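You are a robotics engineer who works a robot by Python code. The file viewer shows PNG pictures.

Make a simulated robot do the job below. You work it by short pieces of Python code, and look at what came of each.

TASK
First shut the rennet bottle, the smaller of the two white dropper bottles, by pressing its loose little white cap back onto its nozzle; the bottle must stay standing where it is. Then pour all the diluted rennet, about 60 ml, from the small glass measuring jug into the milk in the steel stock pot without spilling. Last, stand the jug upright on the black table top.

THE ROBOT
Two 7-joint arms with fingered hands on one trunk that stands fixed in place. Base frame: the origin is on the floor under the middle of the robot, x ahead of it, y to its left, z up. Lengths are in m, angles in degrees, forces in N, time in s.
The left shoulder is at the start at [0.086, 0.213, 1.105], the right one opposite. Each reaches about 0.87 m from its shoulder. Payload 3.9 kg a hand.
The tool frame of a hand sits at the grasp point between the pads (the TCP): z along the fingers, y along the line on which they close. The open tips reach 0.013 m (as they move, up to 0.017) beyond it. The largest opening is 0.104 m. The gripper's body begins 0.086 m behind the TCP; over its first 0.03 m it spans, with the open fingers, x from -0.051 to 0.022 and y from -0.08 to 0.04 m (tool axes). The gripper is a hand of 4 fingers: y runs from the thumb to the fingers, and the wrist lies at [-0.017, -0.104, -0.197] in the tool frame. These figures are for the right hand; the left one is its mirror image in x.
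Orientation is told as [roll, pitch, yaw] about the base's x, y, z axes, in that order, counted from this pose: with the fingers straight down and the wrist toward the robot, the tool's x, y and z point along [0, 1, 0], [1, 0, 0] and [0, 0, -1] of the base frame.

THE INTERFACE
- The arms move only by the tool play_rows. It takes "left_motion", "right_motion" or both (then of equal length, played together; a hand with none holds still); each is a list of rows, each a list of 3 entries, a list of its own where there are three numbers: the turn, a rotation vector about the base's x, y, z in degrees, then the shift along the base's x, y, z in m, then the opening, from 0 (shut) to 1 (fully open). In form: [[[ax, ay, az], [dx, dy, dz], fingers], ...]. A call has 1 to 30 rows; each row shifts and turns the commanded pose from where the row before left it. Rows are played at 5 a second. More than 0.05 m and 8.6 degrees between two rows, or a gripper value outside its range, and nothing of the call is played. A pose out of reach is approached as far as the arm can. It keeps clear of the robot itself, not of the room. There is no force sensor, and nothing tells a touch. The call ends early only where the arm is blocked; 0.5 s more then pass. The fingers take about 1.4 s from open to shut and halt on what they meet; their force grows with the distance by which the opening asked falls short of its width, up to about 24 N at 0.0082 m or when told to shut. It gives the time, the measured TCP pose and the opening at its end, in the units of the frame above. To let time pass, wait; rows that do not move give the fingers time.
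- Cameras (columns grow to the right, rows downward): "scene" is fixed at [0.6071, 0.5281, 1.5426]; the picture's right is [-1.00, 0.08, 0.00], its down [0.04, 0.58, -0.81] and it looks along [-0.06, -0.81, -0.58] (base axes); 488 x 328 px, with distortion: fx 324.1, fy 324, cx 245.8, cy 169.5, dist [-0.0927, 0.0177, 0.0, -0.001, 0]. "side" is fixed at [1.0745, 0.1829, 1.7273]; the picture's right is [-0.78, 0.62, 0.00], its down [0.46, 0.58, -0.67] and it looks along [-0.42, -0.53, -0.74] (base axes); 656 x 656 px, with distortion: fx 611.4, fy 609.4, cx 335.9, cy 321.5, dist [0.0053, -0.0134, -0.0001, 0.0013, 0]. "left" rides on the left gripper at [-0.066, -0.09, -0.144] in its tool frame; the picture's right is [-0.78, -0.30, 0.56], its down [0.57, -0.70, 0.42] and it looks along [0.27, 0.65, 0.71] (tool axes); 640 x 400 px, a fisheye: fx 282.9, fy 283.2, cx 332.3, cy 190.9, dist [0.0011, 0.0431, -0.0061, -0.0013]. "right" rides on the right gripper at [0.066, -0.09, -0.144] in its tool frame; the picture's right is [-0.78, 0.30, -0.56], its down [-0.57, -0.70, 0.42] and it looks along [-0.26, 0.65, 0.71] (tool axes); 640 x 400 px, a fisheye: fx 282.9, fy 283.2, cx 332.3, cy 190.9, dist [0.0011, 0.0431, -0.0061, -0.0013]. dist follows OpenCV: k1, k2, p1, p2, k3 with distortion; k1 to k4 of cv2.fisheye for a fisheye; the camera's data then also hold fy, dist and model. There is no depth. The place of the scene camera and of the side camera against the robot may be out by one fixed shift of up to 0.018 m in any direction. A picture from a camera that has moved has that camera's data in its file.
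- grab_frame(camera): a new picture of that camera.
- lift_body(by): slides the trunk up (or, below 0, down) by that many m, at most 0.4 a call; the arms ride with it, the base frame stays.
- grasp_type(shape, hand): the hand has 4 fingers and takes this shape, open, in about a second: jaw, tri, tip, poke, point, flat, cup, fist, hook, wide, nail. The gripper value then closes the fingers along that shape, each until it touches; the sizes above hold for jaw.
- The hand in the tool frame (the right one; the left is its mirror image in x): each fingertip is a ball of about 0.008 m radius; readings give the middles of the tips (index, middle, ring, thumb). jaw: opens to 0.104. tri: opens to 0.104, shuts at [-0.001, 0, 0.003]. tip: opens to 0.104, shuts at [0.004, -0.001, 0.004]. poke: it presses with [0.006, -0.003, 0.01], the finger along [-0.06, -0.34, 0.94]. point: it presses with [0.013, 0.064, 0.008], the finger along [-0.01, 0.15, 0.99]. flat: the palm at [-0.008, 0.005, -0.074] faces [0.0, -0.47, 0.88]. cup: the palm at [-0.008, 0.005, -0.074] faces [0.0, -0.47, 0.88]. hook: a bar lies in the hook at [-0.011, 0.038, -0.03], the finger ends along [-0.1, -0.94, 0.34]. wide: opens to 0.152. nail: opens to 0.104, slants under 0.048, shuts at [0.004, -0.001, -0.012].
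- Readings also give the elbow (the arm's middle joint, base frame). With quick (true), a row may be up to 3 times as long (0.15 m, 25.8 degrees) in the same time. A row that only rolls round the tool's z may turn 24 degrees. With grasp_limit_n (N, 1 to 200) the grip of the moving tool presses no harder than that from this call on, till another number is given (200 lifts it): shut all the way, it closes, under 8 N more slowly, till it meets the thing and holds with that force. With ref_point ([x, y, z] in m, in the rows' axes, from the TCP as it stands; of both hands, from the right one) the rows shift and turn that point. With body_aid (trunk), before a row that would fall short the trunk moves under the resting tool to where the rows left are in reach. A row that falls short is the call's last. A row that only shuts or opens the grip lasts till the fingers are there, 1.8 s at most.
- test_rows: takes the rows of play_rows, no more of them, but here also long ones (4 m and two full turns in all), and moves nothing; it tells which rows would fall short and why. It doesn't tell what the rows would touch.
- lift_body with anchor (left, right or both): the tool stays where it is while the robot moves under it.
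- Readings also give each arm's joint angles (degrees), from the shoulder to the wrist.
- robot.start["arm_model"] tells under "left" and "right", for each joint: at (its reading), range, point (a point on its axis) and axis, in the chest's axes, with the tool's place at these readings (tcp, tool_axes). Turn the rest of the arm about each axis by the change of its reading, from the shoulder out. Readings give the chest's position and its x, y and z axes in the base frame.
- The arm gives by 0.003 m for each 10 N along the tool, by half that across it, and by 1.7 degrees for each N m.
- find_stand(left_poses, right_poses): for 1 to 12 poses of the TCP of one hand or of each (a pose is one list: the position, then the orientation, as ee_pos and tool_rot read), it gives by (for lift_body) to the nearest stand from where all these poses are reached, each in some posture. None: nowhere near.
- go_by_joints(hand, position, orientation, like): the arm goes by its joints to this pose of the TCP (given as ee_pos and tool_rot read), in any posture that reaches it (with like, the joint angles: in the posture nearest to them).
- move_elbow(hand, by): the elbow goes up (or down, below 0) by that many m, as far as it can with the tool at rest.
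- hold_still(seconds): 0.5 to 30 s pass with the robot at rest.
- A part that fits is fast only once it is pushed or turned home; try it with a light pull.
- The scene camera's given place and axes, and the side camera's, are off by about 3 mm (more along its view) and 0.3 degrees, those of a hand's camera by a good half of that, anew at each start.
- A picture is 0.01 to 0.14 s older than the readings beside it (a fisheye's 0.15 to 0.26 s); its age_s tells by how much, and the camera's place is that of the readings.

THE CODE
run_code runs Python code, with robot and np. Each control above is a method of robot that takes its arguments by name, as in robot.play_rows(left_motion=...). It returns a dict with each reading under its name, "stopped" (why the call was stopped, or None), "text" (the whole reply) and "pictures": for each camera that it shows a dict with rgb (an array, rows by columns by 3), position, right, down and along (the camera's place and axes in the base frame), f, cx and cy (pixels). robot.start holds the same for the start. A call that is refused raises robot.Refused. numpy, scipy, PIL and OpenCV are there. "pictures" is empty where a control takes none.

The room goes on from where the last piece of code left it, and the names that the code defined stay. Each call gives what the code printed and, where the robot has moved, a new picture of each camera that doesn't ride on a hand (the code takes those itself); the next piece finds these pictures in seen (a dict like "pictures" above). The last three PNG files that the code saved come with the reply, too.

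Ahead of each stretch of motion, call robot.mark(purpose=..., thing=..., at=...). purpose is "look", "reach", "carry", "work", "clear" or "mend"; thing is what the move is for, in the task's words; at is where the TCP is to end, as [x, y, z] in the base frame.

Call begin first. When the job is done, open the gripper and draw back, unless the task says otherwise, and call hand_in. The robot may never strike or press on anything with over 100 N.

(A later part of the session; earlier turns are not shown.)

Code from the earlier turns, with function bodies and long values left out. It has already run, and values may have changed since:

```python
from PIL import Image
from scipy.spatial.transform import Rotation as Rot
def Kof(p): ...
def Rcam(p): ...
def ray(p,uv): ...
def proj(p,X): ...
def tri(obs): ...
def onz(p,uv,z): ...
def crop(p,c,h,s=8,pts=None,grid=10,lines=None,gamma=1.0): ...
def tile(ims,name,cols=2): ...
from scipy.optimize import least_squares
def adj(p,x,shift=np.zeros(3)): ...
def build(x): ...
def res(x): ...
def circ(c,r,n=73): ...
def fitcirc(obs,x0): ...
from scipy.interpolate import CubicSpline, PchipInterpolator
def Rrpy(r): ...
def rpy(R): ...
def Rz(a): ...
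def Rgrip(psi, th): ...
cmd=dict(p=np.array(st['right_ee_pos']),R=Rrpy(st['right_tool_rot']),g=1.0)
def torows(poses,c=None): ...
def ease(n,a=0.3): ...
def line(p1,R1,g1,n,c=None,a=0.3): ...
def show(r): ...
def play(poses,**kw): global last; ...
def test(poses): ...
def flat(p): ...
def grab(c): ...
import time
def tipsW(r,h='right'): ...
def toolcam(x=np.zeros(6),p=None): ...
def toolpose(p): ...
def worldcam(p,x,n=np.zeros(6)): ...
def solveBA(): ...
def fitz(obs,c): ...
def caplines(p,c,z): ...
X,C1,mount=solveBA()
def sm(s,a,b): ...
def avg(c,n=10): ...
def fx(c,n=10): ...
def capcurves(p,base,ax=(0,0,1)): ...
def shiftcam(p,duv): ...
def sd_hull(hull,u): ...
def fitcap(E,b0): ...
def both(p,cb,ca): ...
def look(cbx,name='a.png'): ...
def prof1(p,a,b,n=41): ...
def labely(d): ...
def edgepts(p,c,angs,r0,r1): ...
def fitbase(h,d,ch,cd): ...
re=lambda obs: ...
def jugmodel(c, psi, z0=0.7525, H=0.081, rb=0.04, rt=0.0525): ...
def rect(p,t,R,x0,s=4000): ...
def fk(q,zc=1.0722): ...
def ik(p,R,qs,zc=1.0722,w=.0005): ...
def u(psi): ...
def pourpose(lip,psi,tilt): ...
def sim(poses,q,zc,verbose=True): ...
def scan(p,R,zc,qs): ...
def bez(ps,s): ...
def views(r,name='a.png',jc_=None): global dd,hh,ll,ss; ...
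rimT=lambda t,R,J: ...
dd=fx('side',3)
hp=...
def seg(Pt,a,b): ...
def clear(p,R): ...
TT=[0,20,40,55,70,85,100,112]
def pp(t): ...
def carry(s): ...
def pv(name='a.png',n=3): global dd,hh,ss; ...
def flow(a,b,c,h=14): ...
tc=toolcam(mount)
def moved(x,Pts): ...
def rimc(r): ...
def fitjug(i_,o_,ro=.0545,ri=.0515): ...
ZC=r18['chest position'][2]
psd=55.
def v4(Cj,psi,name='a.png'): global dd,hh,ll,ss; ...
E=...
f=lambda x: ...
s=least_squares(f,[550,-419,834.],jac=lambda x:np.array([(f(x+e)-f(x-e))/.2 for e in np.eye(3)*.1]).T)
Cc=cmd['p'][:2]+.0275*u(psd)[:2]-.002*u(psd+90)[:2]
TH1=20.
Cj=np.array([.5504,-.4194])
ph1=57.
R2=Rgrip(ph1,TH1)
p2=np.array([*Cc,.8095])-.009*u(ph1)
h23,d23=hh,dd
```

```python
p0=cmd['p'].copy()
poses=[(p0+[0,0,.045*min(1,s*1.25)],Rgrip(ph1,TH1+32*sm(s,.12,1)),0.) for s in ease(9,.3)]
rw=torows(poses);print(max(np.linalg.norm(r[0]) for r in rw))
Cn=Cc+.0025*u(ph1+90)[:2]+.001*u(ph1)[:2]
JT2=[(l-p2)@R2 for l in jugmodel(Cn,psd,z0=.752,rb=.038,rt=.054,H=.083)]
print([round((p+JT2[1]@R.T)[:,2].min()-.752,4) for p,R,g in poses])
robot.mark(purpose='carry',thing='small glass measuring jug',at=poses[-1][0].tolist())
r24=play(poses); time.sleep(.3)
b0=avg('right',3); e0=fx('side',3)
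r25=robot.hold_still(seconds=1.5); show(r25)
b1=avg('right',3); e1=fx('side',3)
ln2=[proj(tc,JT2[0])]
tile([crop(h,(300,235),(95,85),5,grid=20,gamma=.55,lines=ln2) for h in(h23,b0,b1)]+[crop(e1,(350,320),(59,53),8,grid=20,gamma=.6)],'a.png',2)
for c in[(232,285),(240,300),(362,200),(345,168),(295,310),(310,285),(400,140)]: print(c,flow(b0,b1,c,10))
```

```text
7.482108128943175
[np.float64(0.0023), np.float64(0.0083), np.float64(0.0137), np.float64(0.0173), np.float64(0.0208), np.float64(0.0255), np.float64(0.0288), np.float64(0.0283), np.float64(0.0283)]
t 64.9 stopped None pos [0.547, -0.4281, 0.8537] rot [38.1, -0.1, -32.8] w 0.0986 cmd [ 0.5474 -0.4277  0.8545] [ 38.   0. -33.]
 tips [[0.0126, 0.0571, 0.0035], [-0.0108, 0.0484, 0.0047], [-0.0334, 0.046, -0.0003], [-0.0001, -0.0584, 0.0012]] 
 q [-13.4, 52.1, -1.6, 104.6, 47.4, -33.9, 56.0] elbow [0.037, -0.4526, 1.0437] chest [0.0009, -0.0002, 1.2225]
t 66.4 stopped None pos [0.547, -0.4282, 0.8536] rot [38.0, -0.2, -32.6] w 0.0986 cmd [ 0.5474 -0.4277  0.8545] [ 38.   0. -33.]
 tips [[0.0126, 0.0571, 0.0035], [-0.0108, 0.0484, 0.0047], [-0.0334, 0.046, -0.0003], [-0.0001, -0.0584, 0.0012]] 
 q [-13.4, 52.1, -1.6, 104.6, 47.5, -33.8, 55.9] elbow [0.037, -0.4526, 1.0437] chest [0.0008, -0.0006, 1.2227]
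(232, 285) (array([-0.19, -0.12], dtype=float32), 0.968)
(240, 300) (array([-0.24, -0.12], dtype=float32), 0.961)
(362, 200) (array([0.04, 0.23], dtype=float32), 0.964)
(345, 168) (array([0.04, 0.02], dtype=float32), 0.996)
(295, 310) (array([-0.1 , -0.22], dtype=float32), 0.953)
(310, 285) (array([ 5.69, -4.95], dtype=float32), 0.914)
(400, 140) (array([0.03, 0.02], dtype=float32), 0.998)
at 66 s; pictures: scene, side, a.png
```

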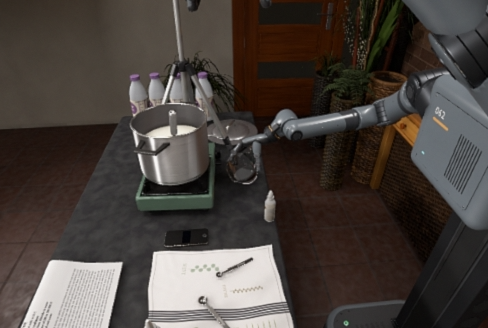

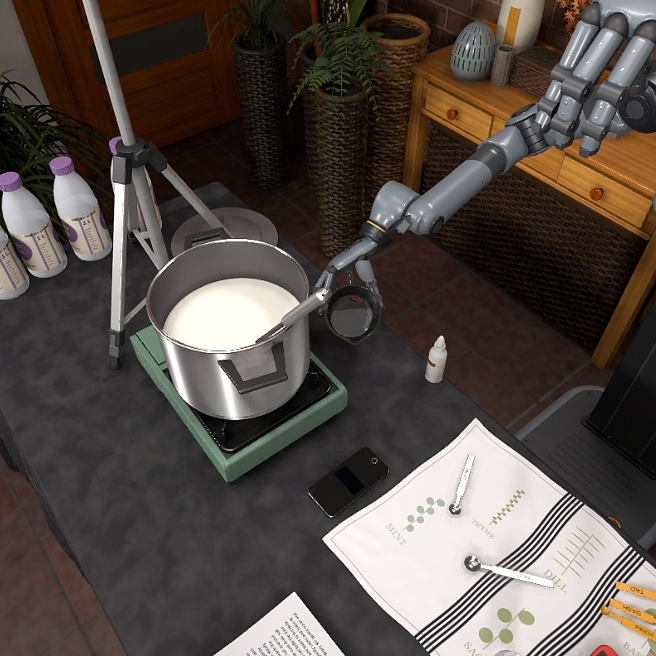

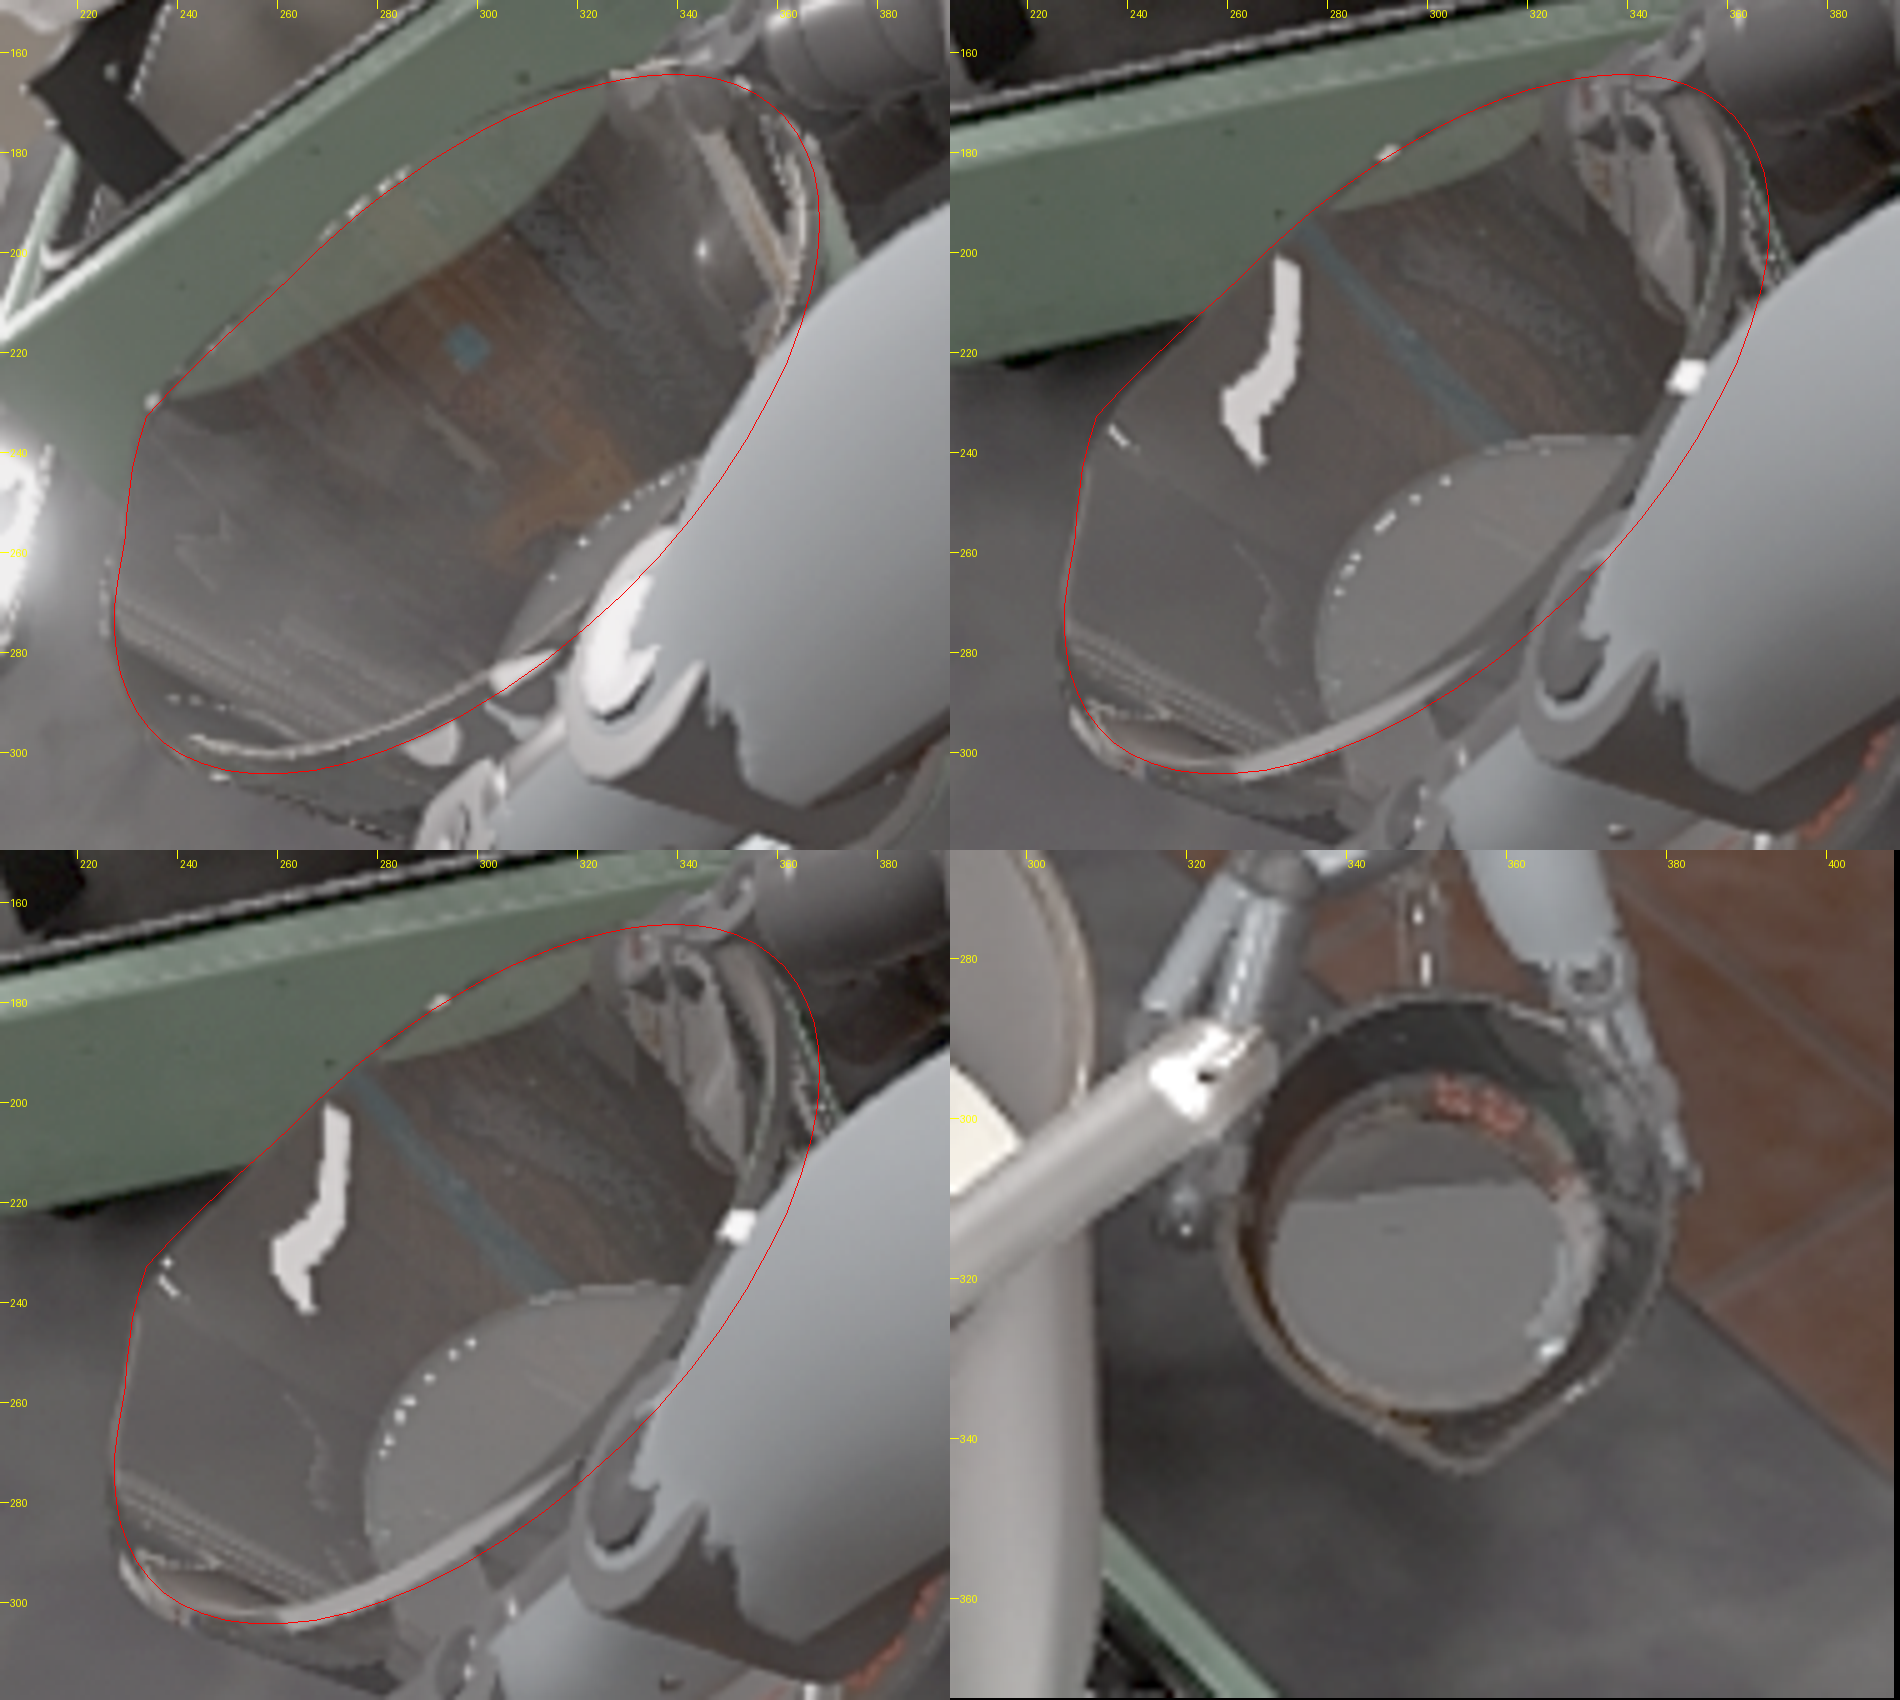

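```python
c2=R2.T@(np.array([*Cn,.8095])-p2); print('c2',c2)
def moved(x,Pts): return c2+x[:3]/1000+(Pts-c2)@Rot.from_rotvec(np.radians(x[3:])).as_matrix().T
def rimc(r): return (circ([*Cn,.835],r,181)-p2)@R2
print('23',*fitjug([(364,192),(362,205),(358,216),(318,273),(300,286),(280,296),(260,299.5)],[(225.5,268),(226,280),(230,292),(238,301),(268,196),(282,185),(305,171),(328,163)]))
x25=fitjug([(357,185),(356,198),(351,216),(338,243),(320,269),(300,286),(280,296),(262,301)],[(226.5,275),(227,288),(232,298),(240,303.5),(255,211),(280,189),(292,180),(320,167.5)]);print('25',*x25)
JT=[moved(x25[0],l) for l in JT2]; lipT=JT[0][0]; print('lip',lipT)
ln=[proj(tc,JT[0])]
jugpts=np.concatenate([JT[0][::3]*a+JT[1][::3]*(1-a) for a in np.linspace(0,1,5)]+[JT[2]]); body=np.r_[jugpts,np.array(hp)]
TH0=TH1
fpsi=PchipInterpolator(TT,[50,52,55,57,62,68,75,79])
pE=pp(38)[0]; p0=cmd['p'].copy()
def up(s): return (bez([p0,p0+[-.01,0,.15],[.53,-.45,1.21],[.62,-.50,1.19],pE],s),Rgrip(ph1+(float(fpsi(38))-ph1)*s,TH0+32+6*sm(s,.6,1)),0.)
allp=[up(s) for s in np.linspace(.1,1,10)]+[pp(t) for t in(45,55,65,75,85,95,102)]
o=sim(allp,np.array(r25['right_joint angles']),ZC,False)
for a,b in zip(allp,o): print(np.round(a[0],3),clear(a[0],a[1]),np.round(b[0]).astype(int),round(b[1],4))
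t=test(allp)
```

```text
c2 [ 0.0034 -0.0025  0.0094]
23 [ 1.4 -0.3 -0.9  0.3  0.2 -0.8] [0.2 0.4 0.8 3.7 0.4 1.4] 3.2
25 [ 0.6 -0.   3.5  1.1 -1.5 -1.8] [0.2 0.3 0.8 3.6 0.3 1.3] 17.9
lip [ 0.0488 -0.0027  0.0664]
[ 0.544 -0.429  0.917] [0.055 0.163 0.114 0.067 0.177] [-16  56   5 112  50 -40  60] 0.0
[ 0.543 -0.433  0.98 ] [0.056 0.162 0.148 0.102 0.196] [-17  61  12 117  55 -47  62] 0.0
[ 0.546 -0.44   1.038] [0.054 0.163 0.187 0.146 0.212] [-16  65  19 119  62 -53  63] 0.0
[ 0.553 -0.449  1.089] [0.06  0.165 0.226 0.188 0.222] [-12  69  23 117  67 -58  63] 0.0
[ 0.567 -0.46   1.128] [0.07  0.164 0.263 0.221 0.223] [ -7  73  23 113  72 -61  62] 0.0
[ 0.587 -0.472  1.156] [0.071 0.161 0.296 0.243 0.215] [  0  77  19 107  75 -62  61] 0.0
[ 0.613 -0.485  1.171] [0.065 0.157 0.324 0.255 0.2  ] [ 11  79  11  99  77 -63  59] 0.0
[ 0.644 -0.497  1.175] [0.053 0.151 0.346 0.258 0.178] [ 25  78   1  91  75 -65  55] 0.0
[ 0.679 -0.508  1.17 ] [0.038 0.143 0.366 0.252 0.153] [ 37  73  -9  80  71 -67  51] 0.0
[ 0.717 -0.516  1.159] [0.027 0.138 0.383 0.241 0.132] [ 48  67 -15  68  67 -66  45] 0.0
[ 0.724 -0.51   1.157] [0.025 0.128 0.385 0.24  0.14 ] [ 54  66 -21  65  63 -70  44] 0.0
[ 0.732 -0.5    1.154] [0.024 0.117 0.386 0.239 0.151] [ 61  63 -28  61  57 -74  41] 0.0
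[ 0.74  -0.494  1.152] [0.027 0.11  0.384 0.242 0.164] [ 68  59 -35  55  53 -76  35] 0.0
[ 0.749 -0.485  1.153] [0.034 0.105 0.38  0.242 0.175] [ 73  55 -41  50  49 -77  29] 0.0
[ 0.756 -0.474  1.155] [0.045 0.103 0.378 0.238 0.191] [ 77  51 -47  47  45 -78  24] 0.0
[ 0.763 -0.461  1.159] [0.061 0.09  0.378 0.238 0.203] [ 78  49 -52  46  41 -78  20] 0.0
[ 0.766 -0.452  1.16 ] [0.069 0.069 0.377 0.238 0.21 ] [ 79  48 -55  48  38 -78  18] 0.0
every row is in reach
right fingertips at the last pose, as now bent (base frame): [[0.823, -0.457, 1.151], [0.809, -0.475, 1.162], [0.803, -0.491, 1.178], [0.708, -0.438, 1.158]]
at 66 s; pictures: scene, side
```

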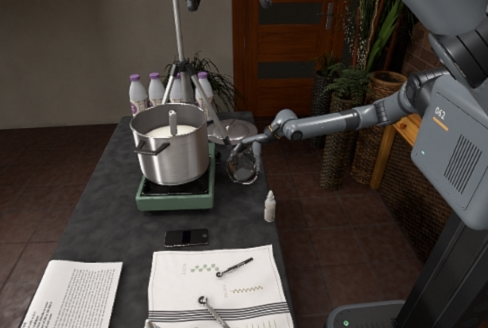

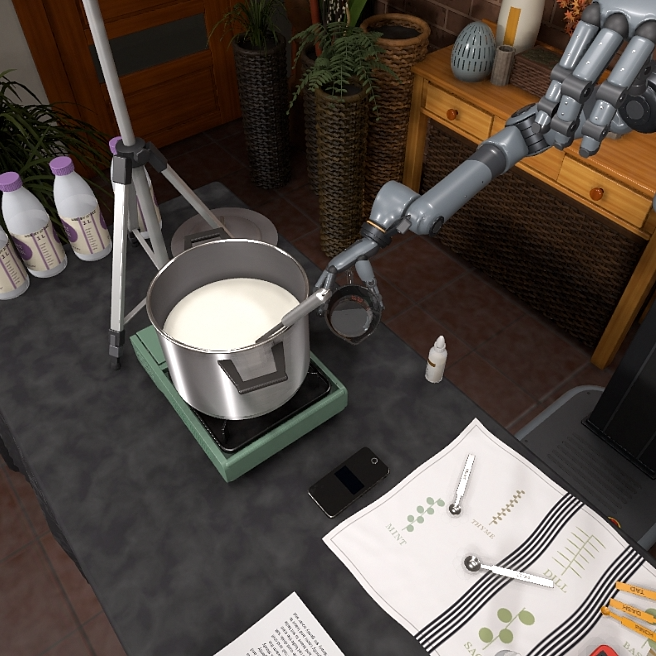

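```python
poses=[up(s) for s in ease(18,.35)]
rw=torows(poses);print(max(np.linalg.norm(r[1]) for r in rw))
t=test(poses)
if 'short' not in t['text'] and max(np.linalg.norm(r[1]) for r in rw)<.05:
    robot.mark(purpose='carry',thing='small glass measuring jug',at=pE.tolist())
    r26=play(poses); time.sleep(.2); pv(); b2=hh
    tile([crop(h,(300,235),(95,85),5,grid=20,gamma=.55,lines=ln) for h in(b1,b2)],'b.png',2)
```

```text
0.04345074321120466
every row is in reach
right fingertips at the last pose, as now bent (base frame): [[0.77, -0.54, 1.162], [0.752, -0.549, 1.148], [0.737, -0.566, 1.14], [0.669, -0.481, 1.157]]
t 71.2 stopped None pos [0.7159, -0.5175, 1.158] rot [32.2, -0.1, -35.3] w 0.0989 cmd [ 0.7168 -0.5164  1.1585] [ 32.       0.     -35.2905]
 tips [[0.0119, 0.0563, 0.0033], [-0.0108, 0.0484, 0.0047], [-0.0334, 0.046, -0.0003], [-0.0004, -0.0582, 0.002]] 
 q [48.4, 70.0, -19.0, 68.8, 70.7, -64.1, 46.6] elbow [0.2418, -0.4657, 1.1995] chest [0.0013, -0.0012, 1.2213]
at 71 s; pictures: scene, side, a.png, b.png
```

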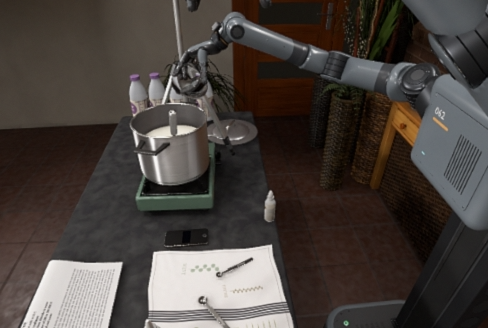

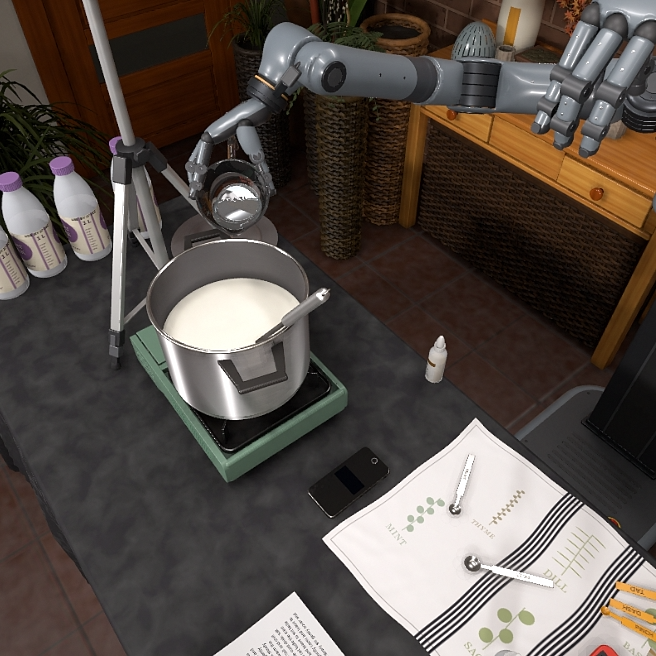

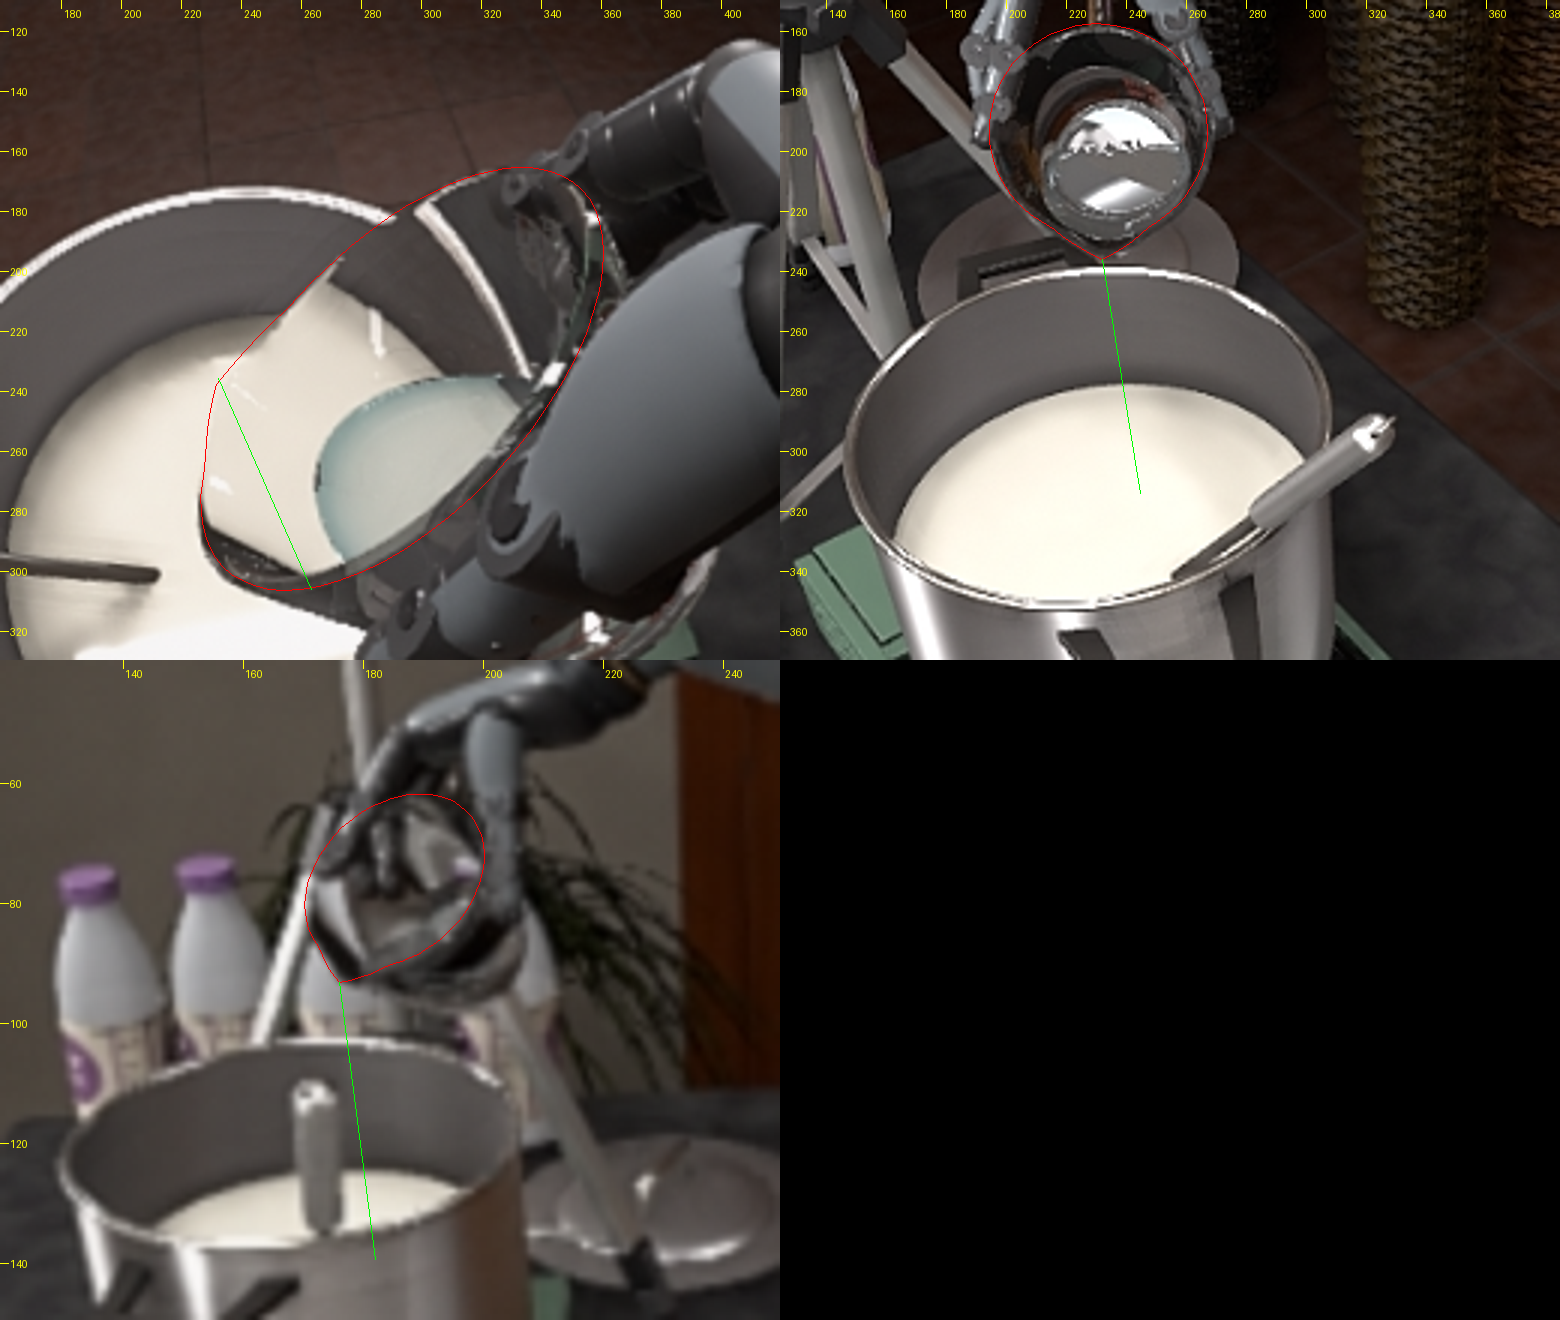

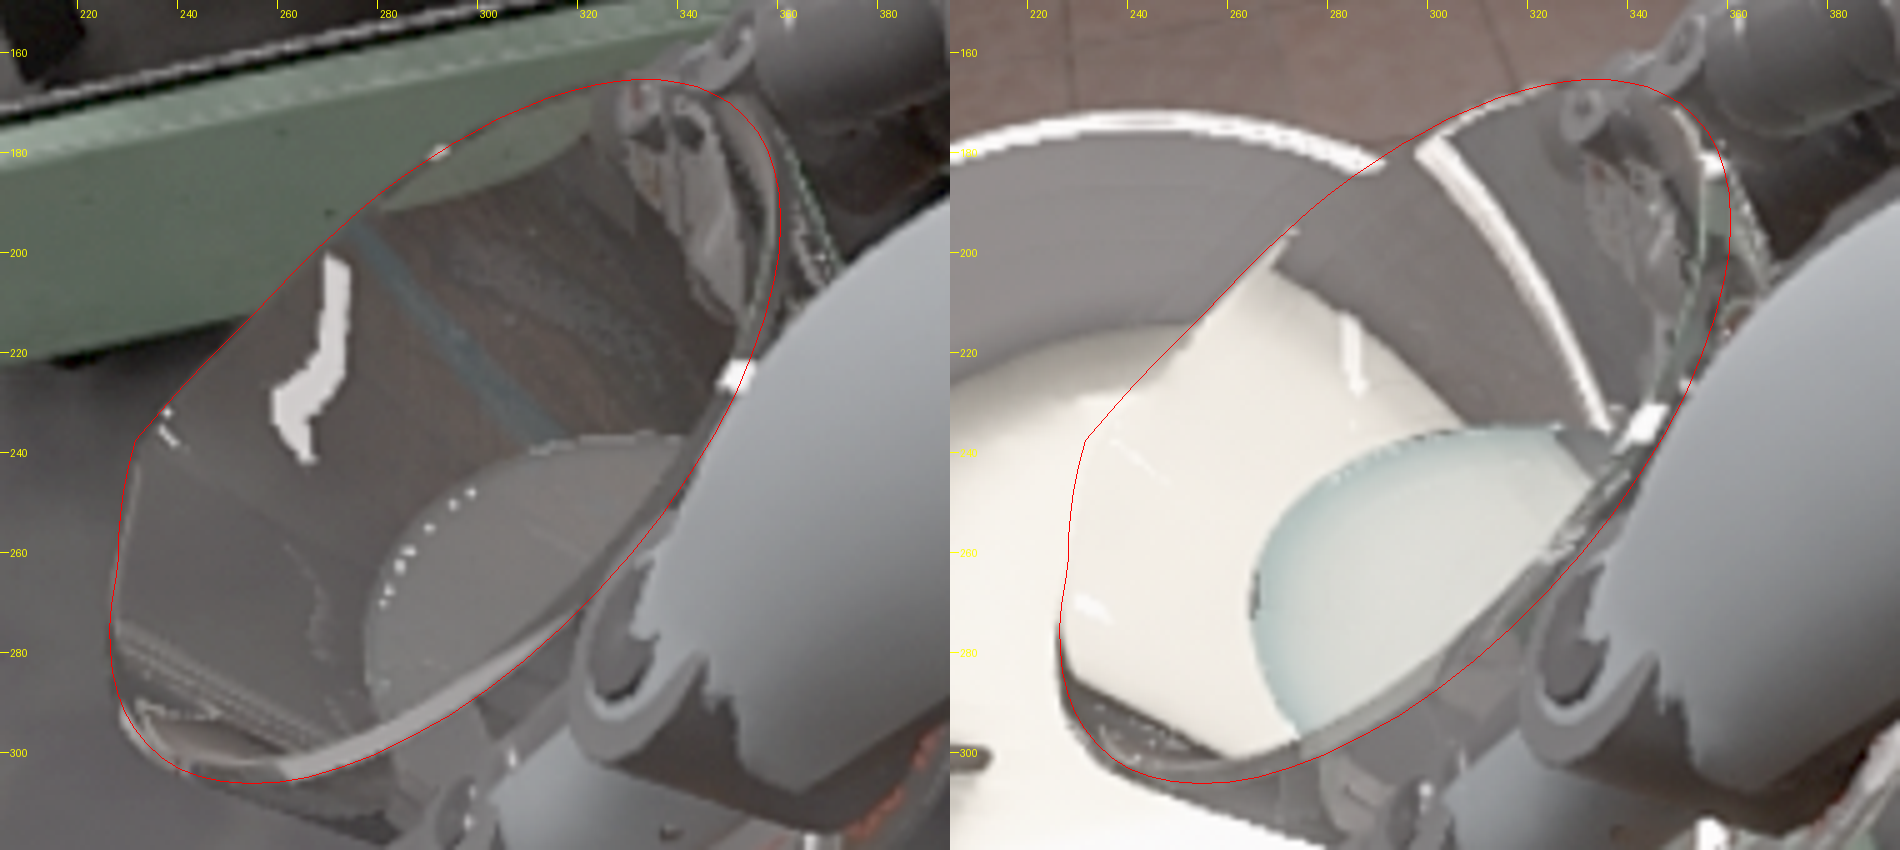

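```python
tl_=PchipInterpolator([0,1,4,17,22,24],[38,39.5,49,79,98.5,102])
poses=[pp(float(tl_(i))) for i in range(1,25)]+[pp(102.)]*2
rw=torows(poses);print(max(np.linalg.norm(r[1]) for r in rw),max(np.linalg.norm(r[0]) for r in rw))
t=test(poses)
if 'short' not in t['text']:
    robot.mark(purpose='work',thing='diluted rennet in the glass measuring jug, into the milk in the stock pot',at=poses[-1][0].tolist())
    r27=play(poses); pv(n=1); b3=hh
    tile([crop(h,(295,235),(95,85),5,grid=20,gamma=.7,lines=ln) for h in(b2,b3)],'b.png',2)
```

```text
0.006634079716168941 5.001257932635205
every row is in reach
right fingertips at the last pose, as now bent (base frame): [[0.822, -0.457, 1.15], [0.809, -0.475, 1.162], [0.803, -0.491, 1.178], [0.709, -0.439, 1.159]]
t 77.7 stopped None pos [0.765, -0.4523, 1.1598] rot [-32.0, 0.0, -14.2] w 0.0166 cmd [ 0.7661 -0.4517  1.1603] [-32.      0.    -14.243]
 tips [[0.0092, 0.0235, 0.0044], [-0.0107, 0.005, 0.0042], [-0.0305, 0.0154, 0.0], [0.0001, -0.0216, 0.0032]] 
 q [79.5, 49.5, -59.1, 49.5, 40.5, -77.9, 20.0] elbow [0.3482, -0.3534, 1.2472] chest [-0.0001, -0.0004, 1.2225]
at 78 s; pictures: scene, side, a.png, b.png
```

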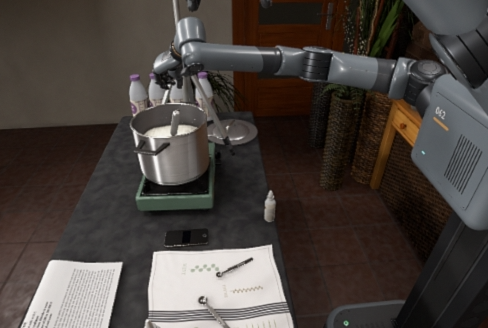

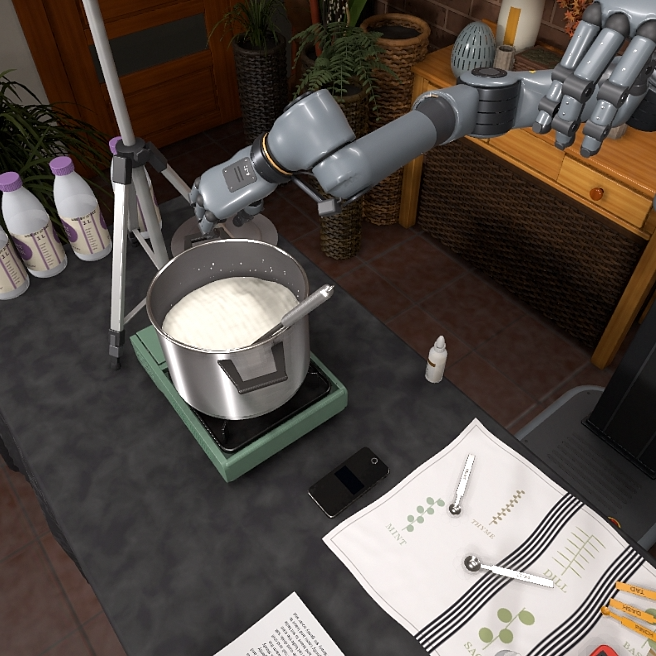

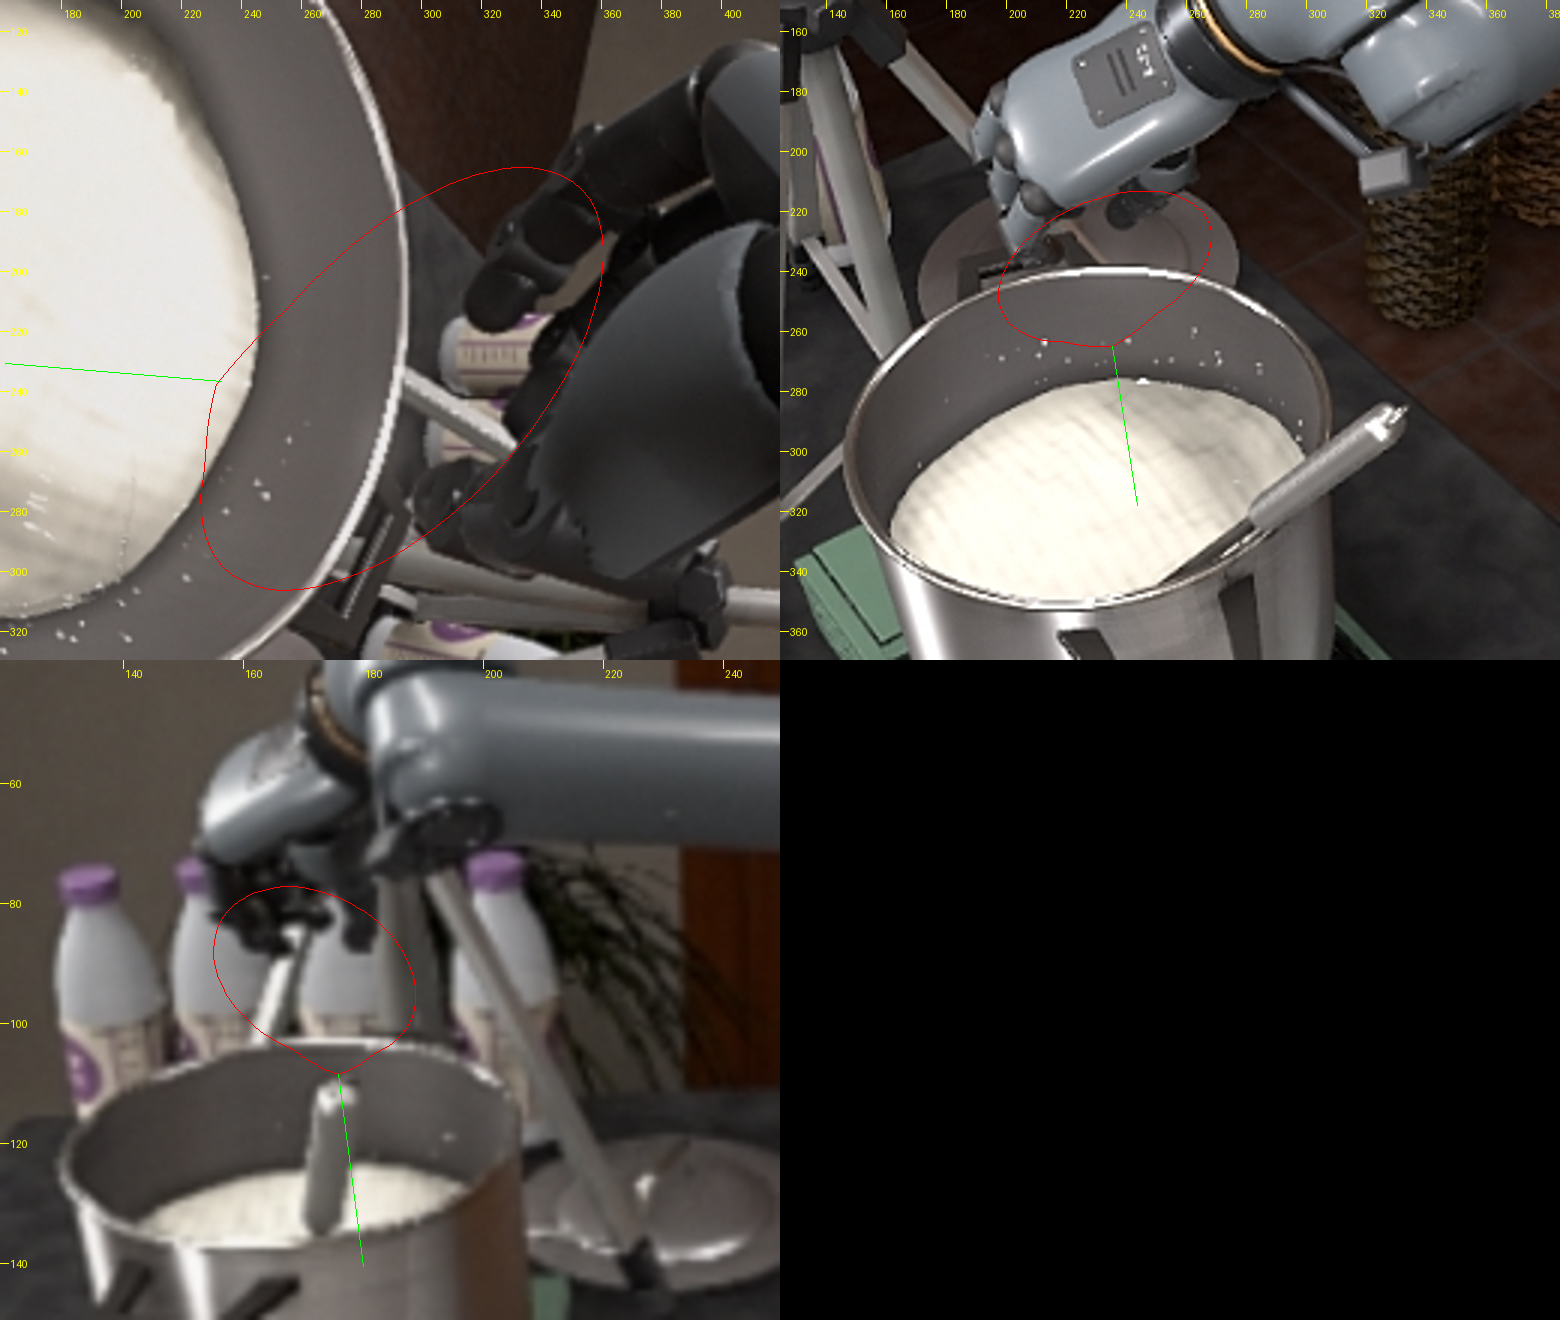

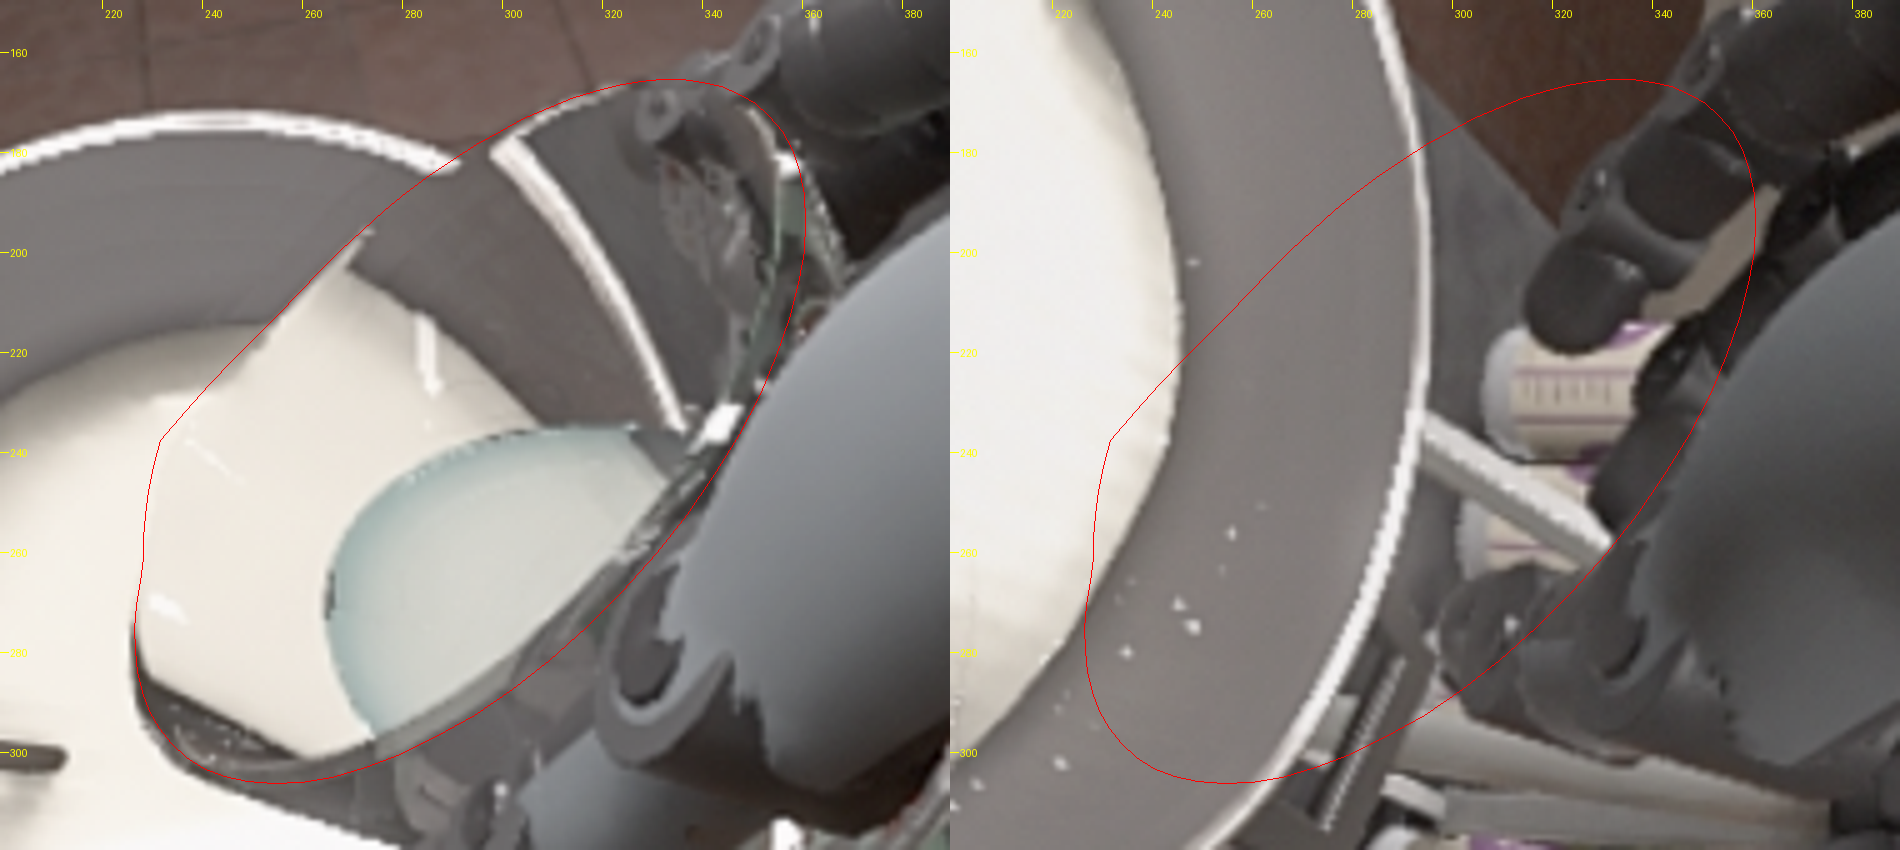

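```python
Image.fromarray(b3['rgb']).resize((1280,800),Image.LANCZOS).save('c.png')
time.sleep(1.0)
g1=worldcam(avg('right',3),mount); gl=avg('left',3); gd=fx('side',3); gs=fx('scene',3)
Image.fromarray(g1['rgb']).resize((1280,800),Image.LANCZOS).save('a.png')
tile([crop(gd,(240,310),(100,80),4,grid=20,gamma=2),crop(gl,proj(gl,[.79,-.43,1.0]),(80,64),5,grid=20,gamma=2)],'b.png',2)
```

```text
at 78 s; pictures: c.png, a.png, b.png
```

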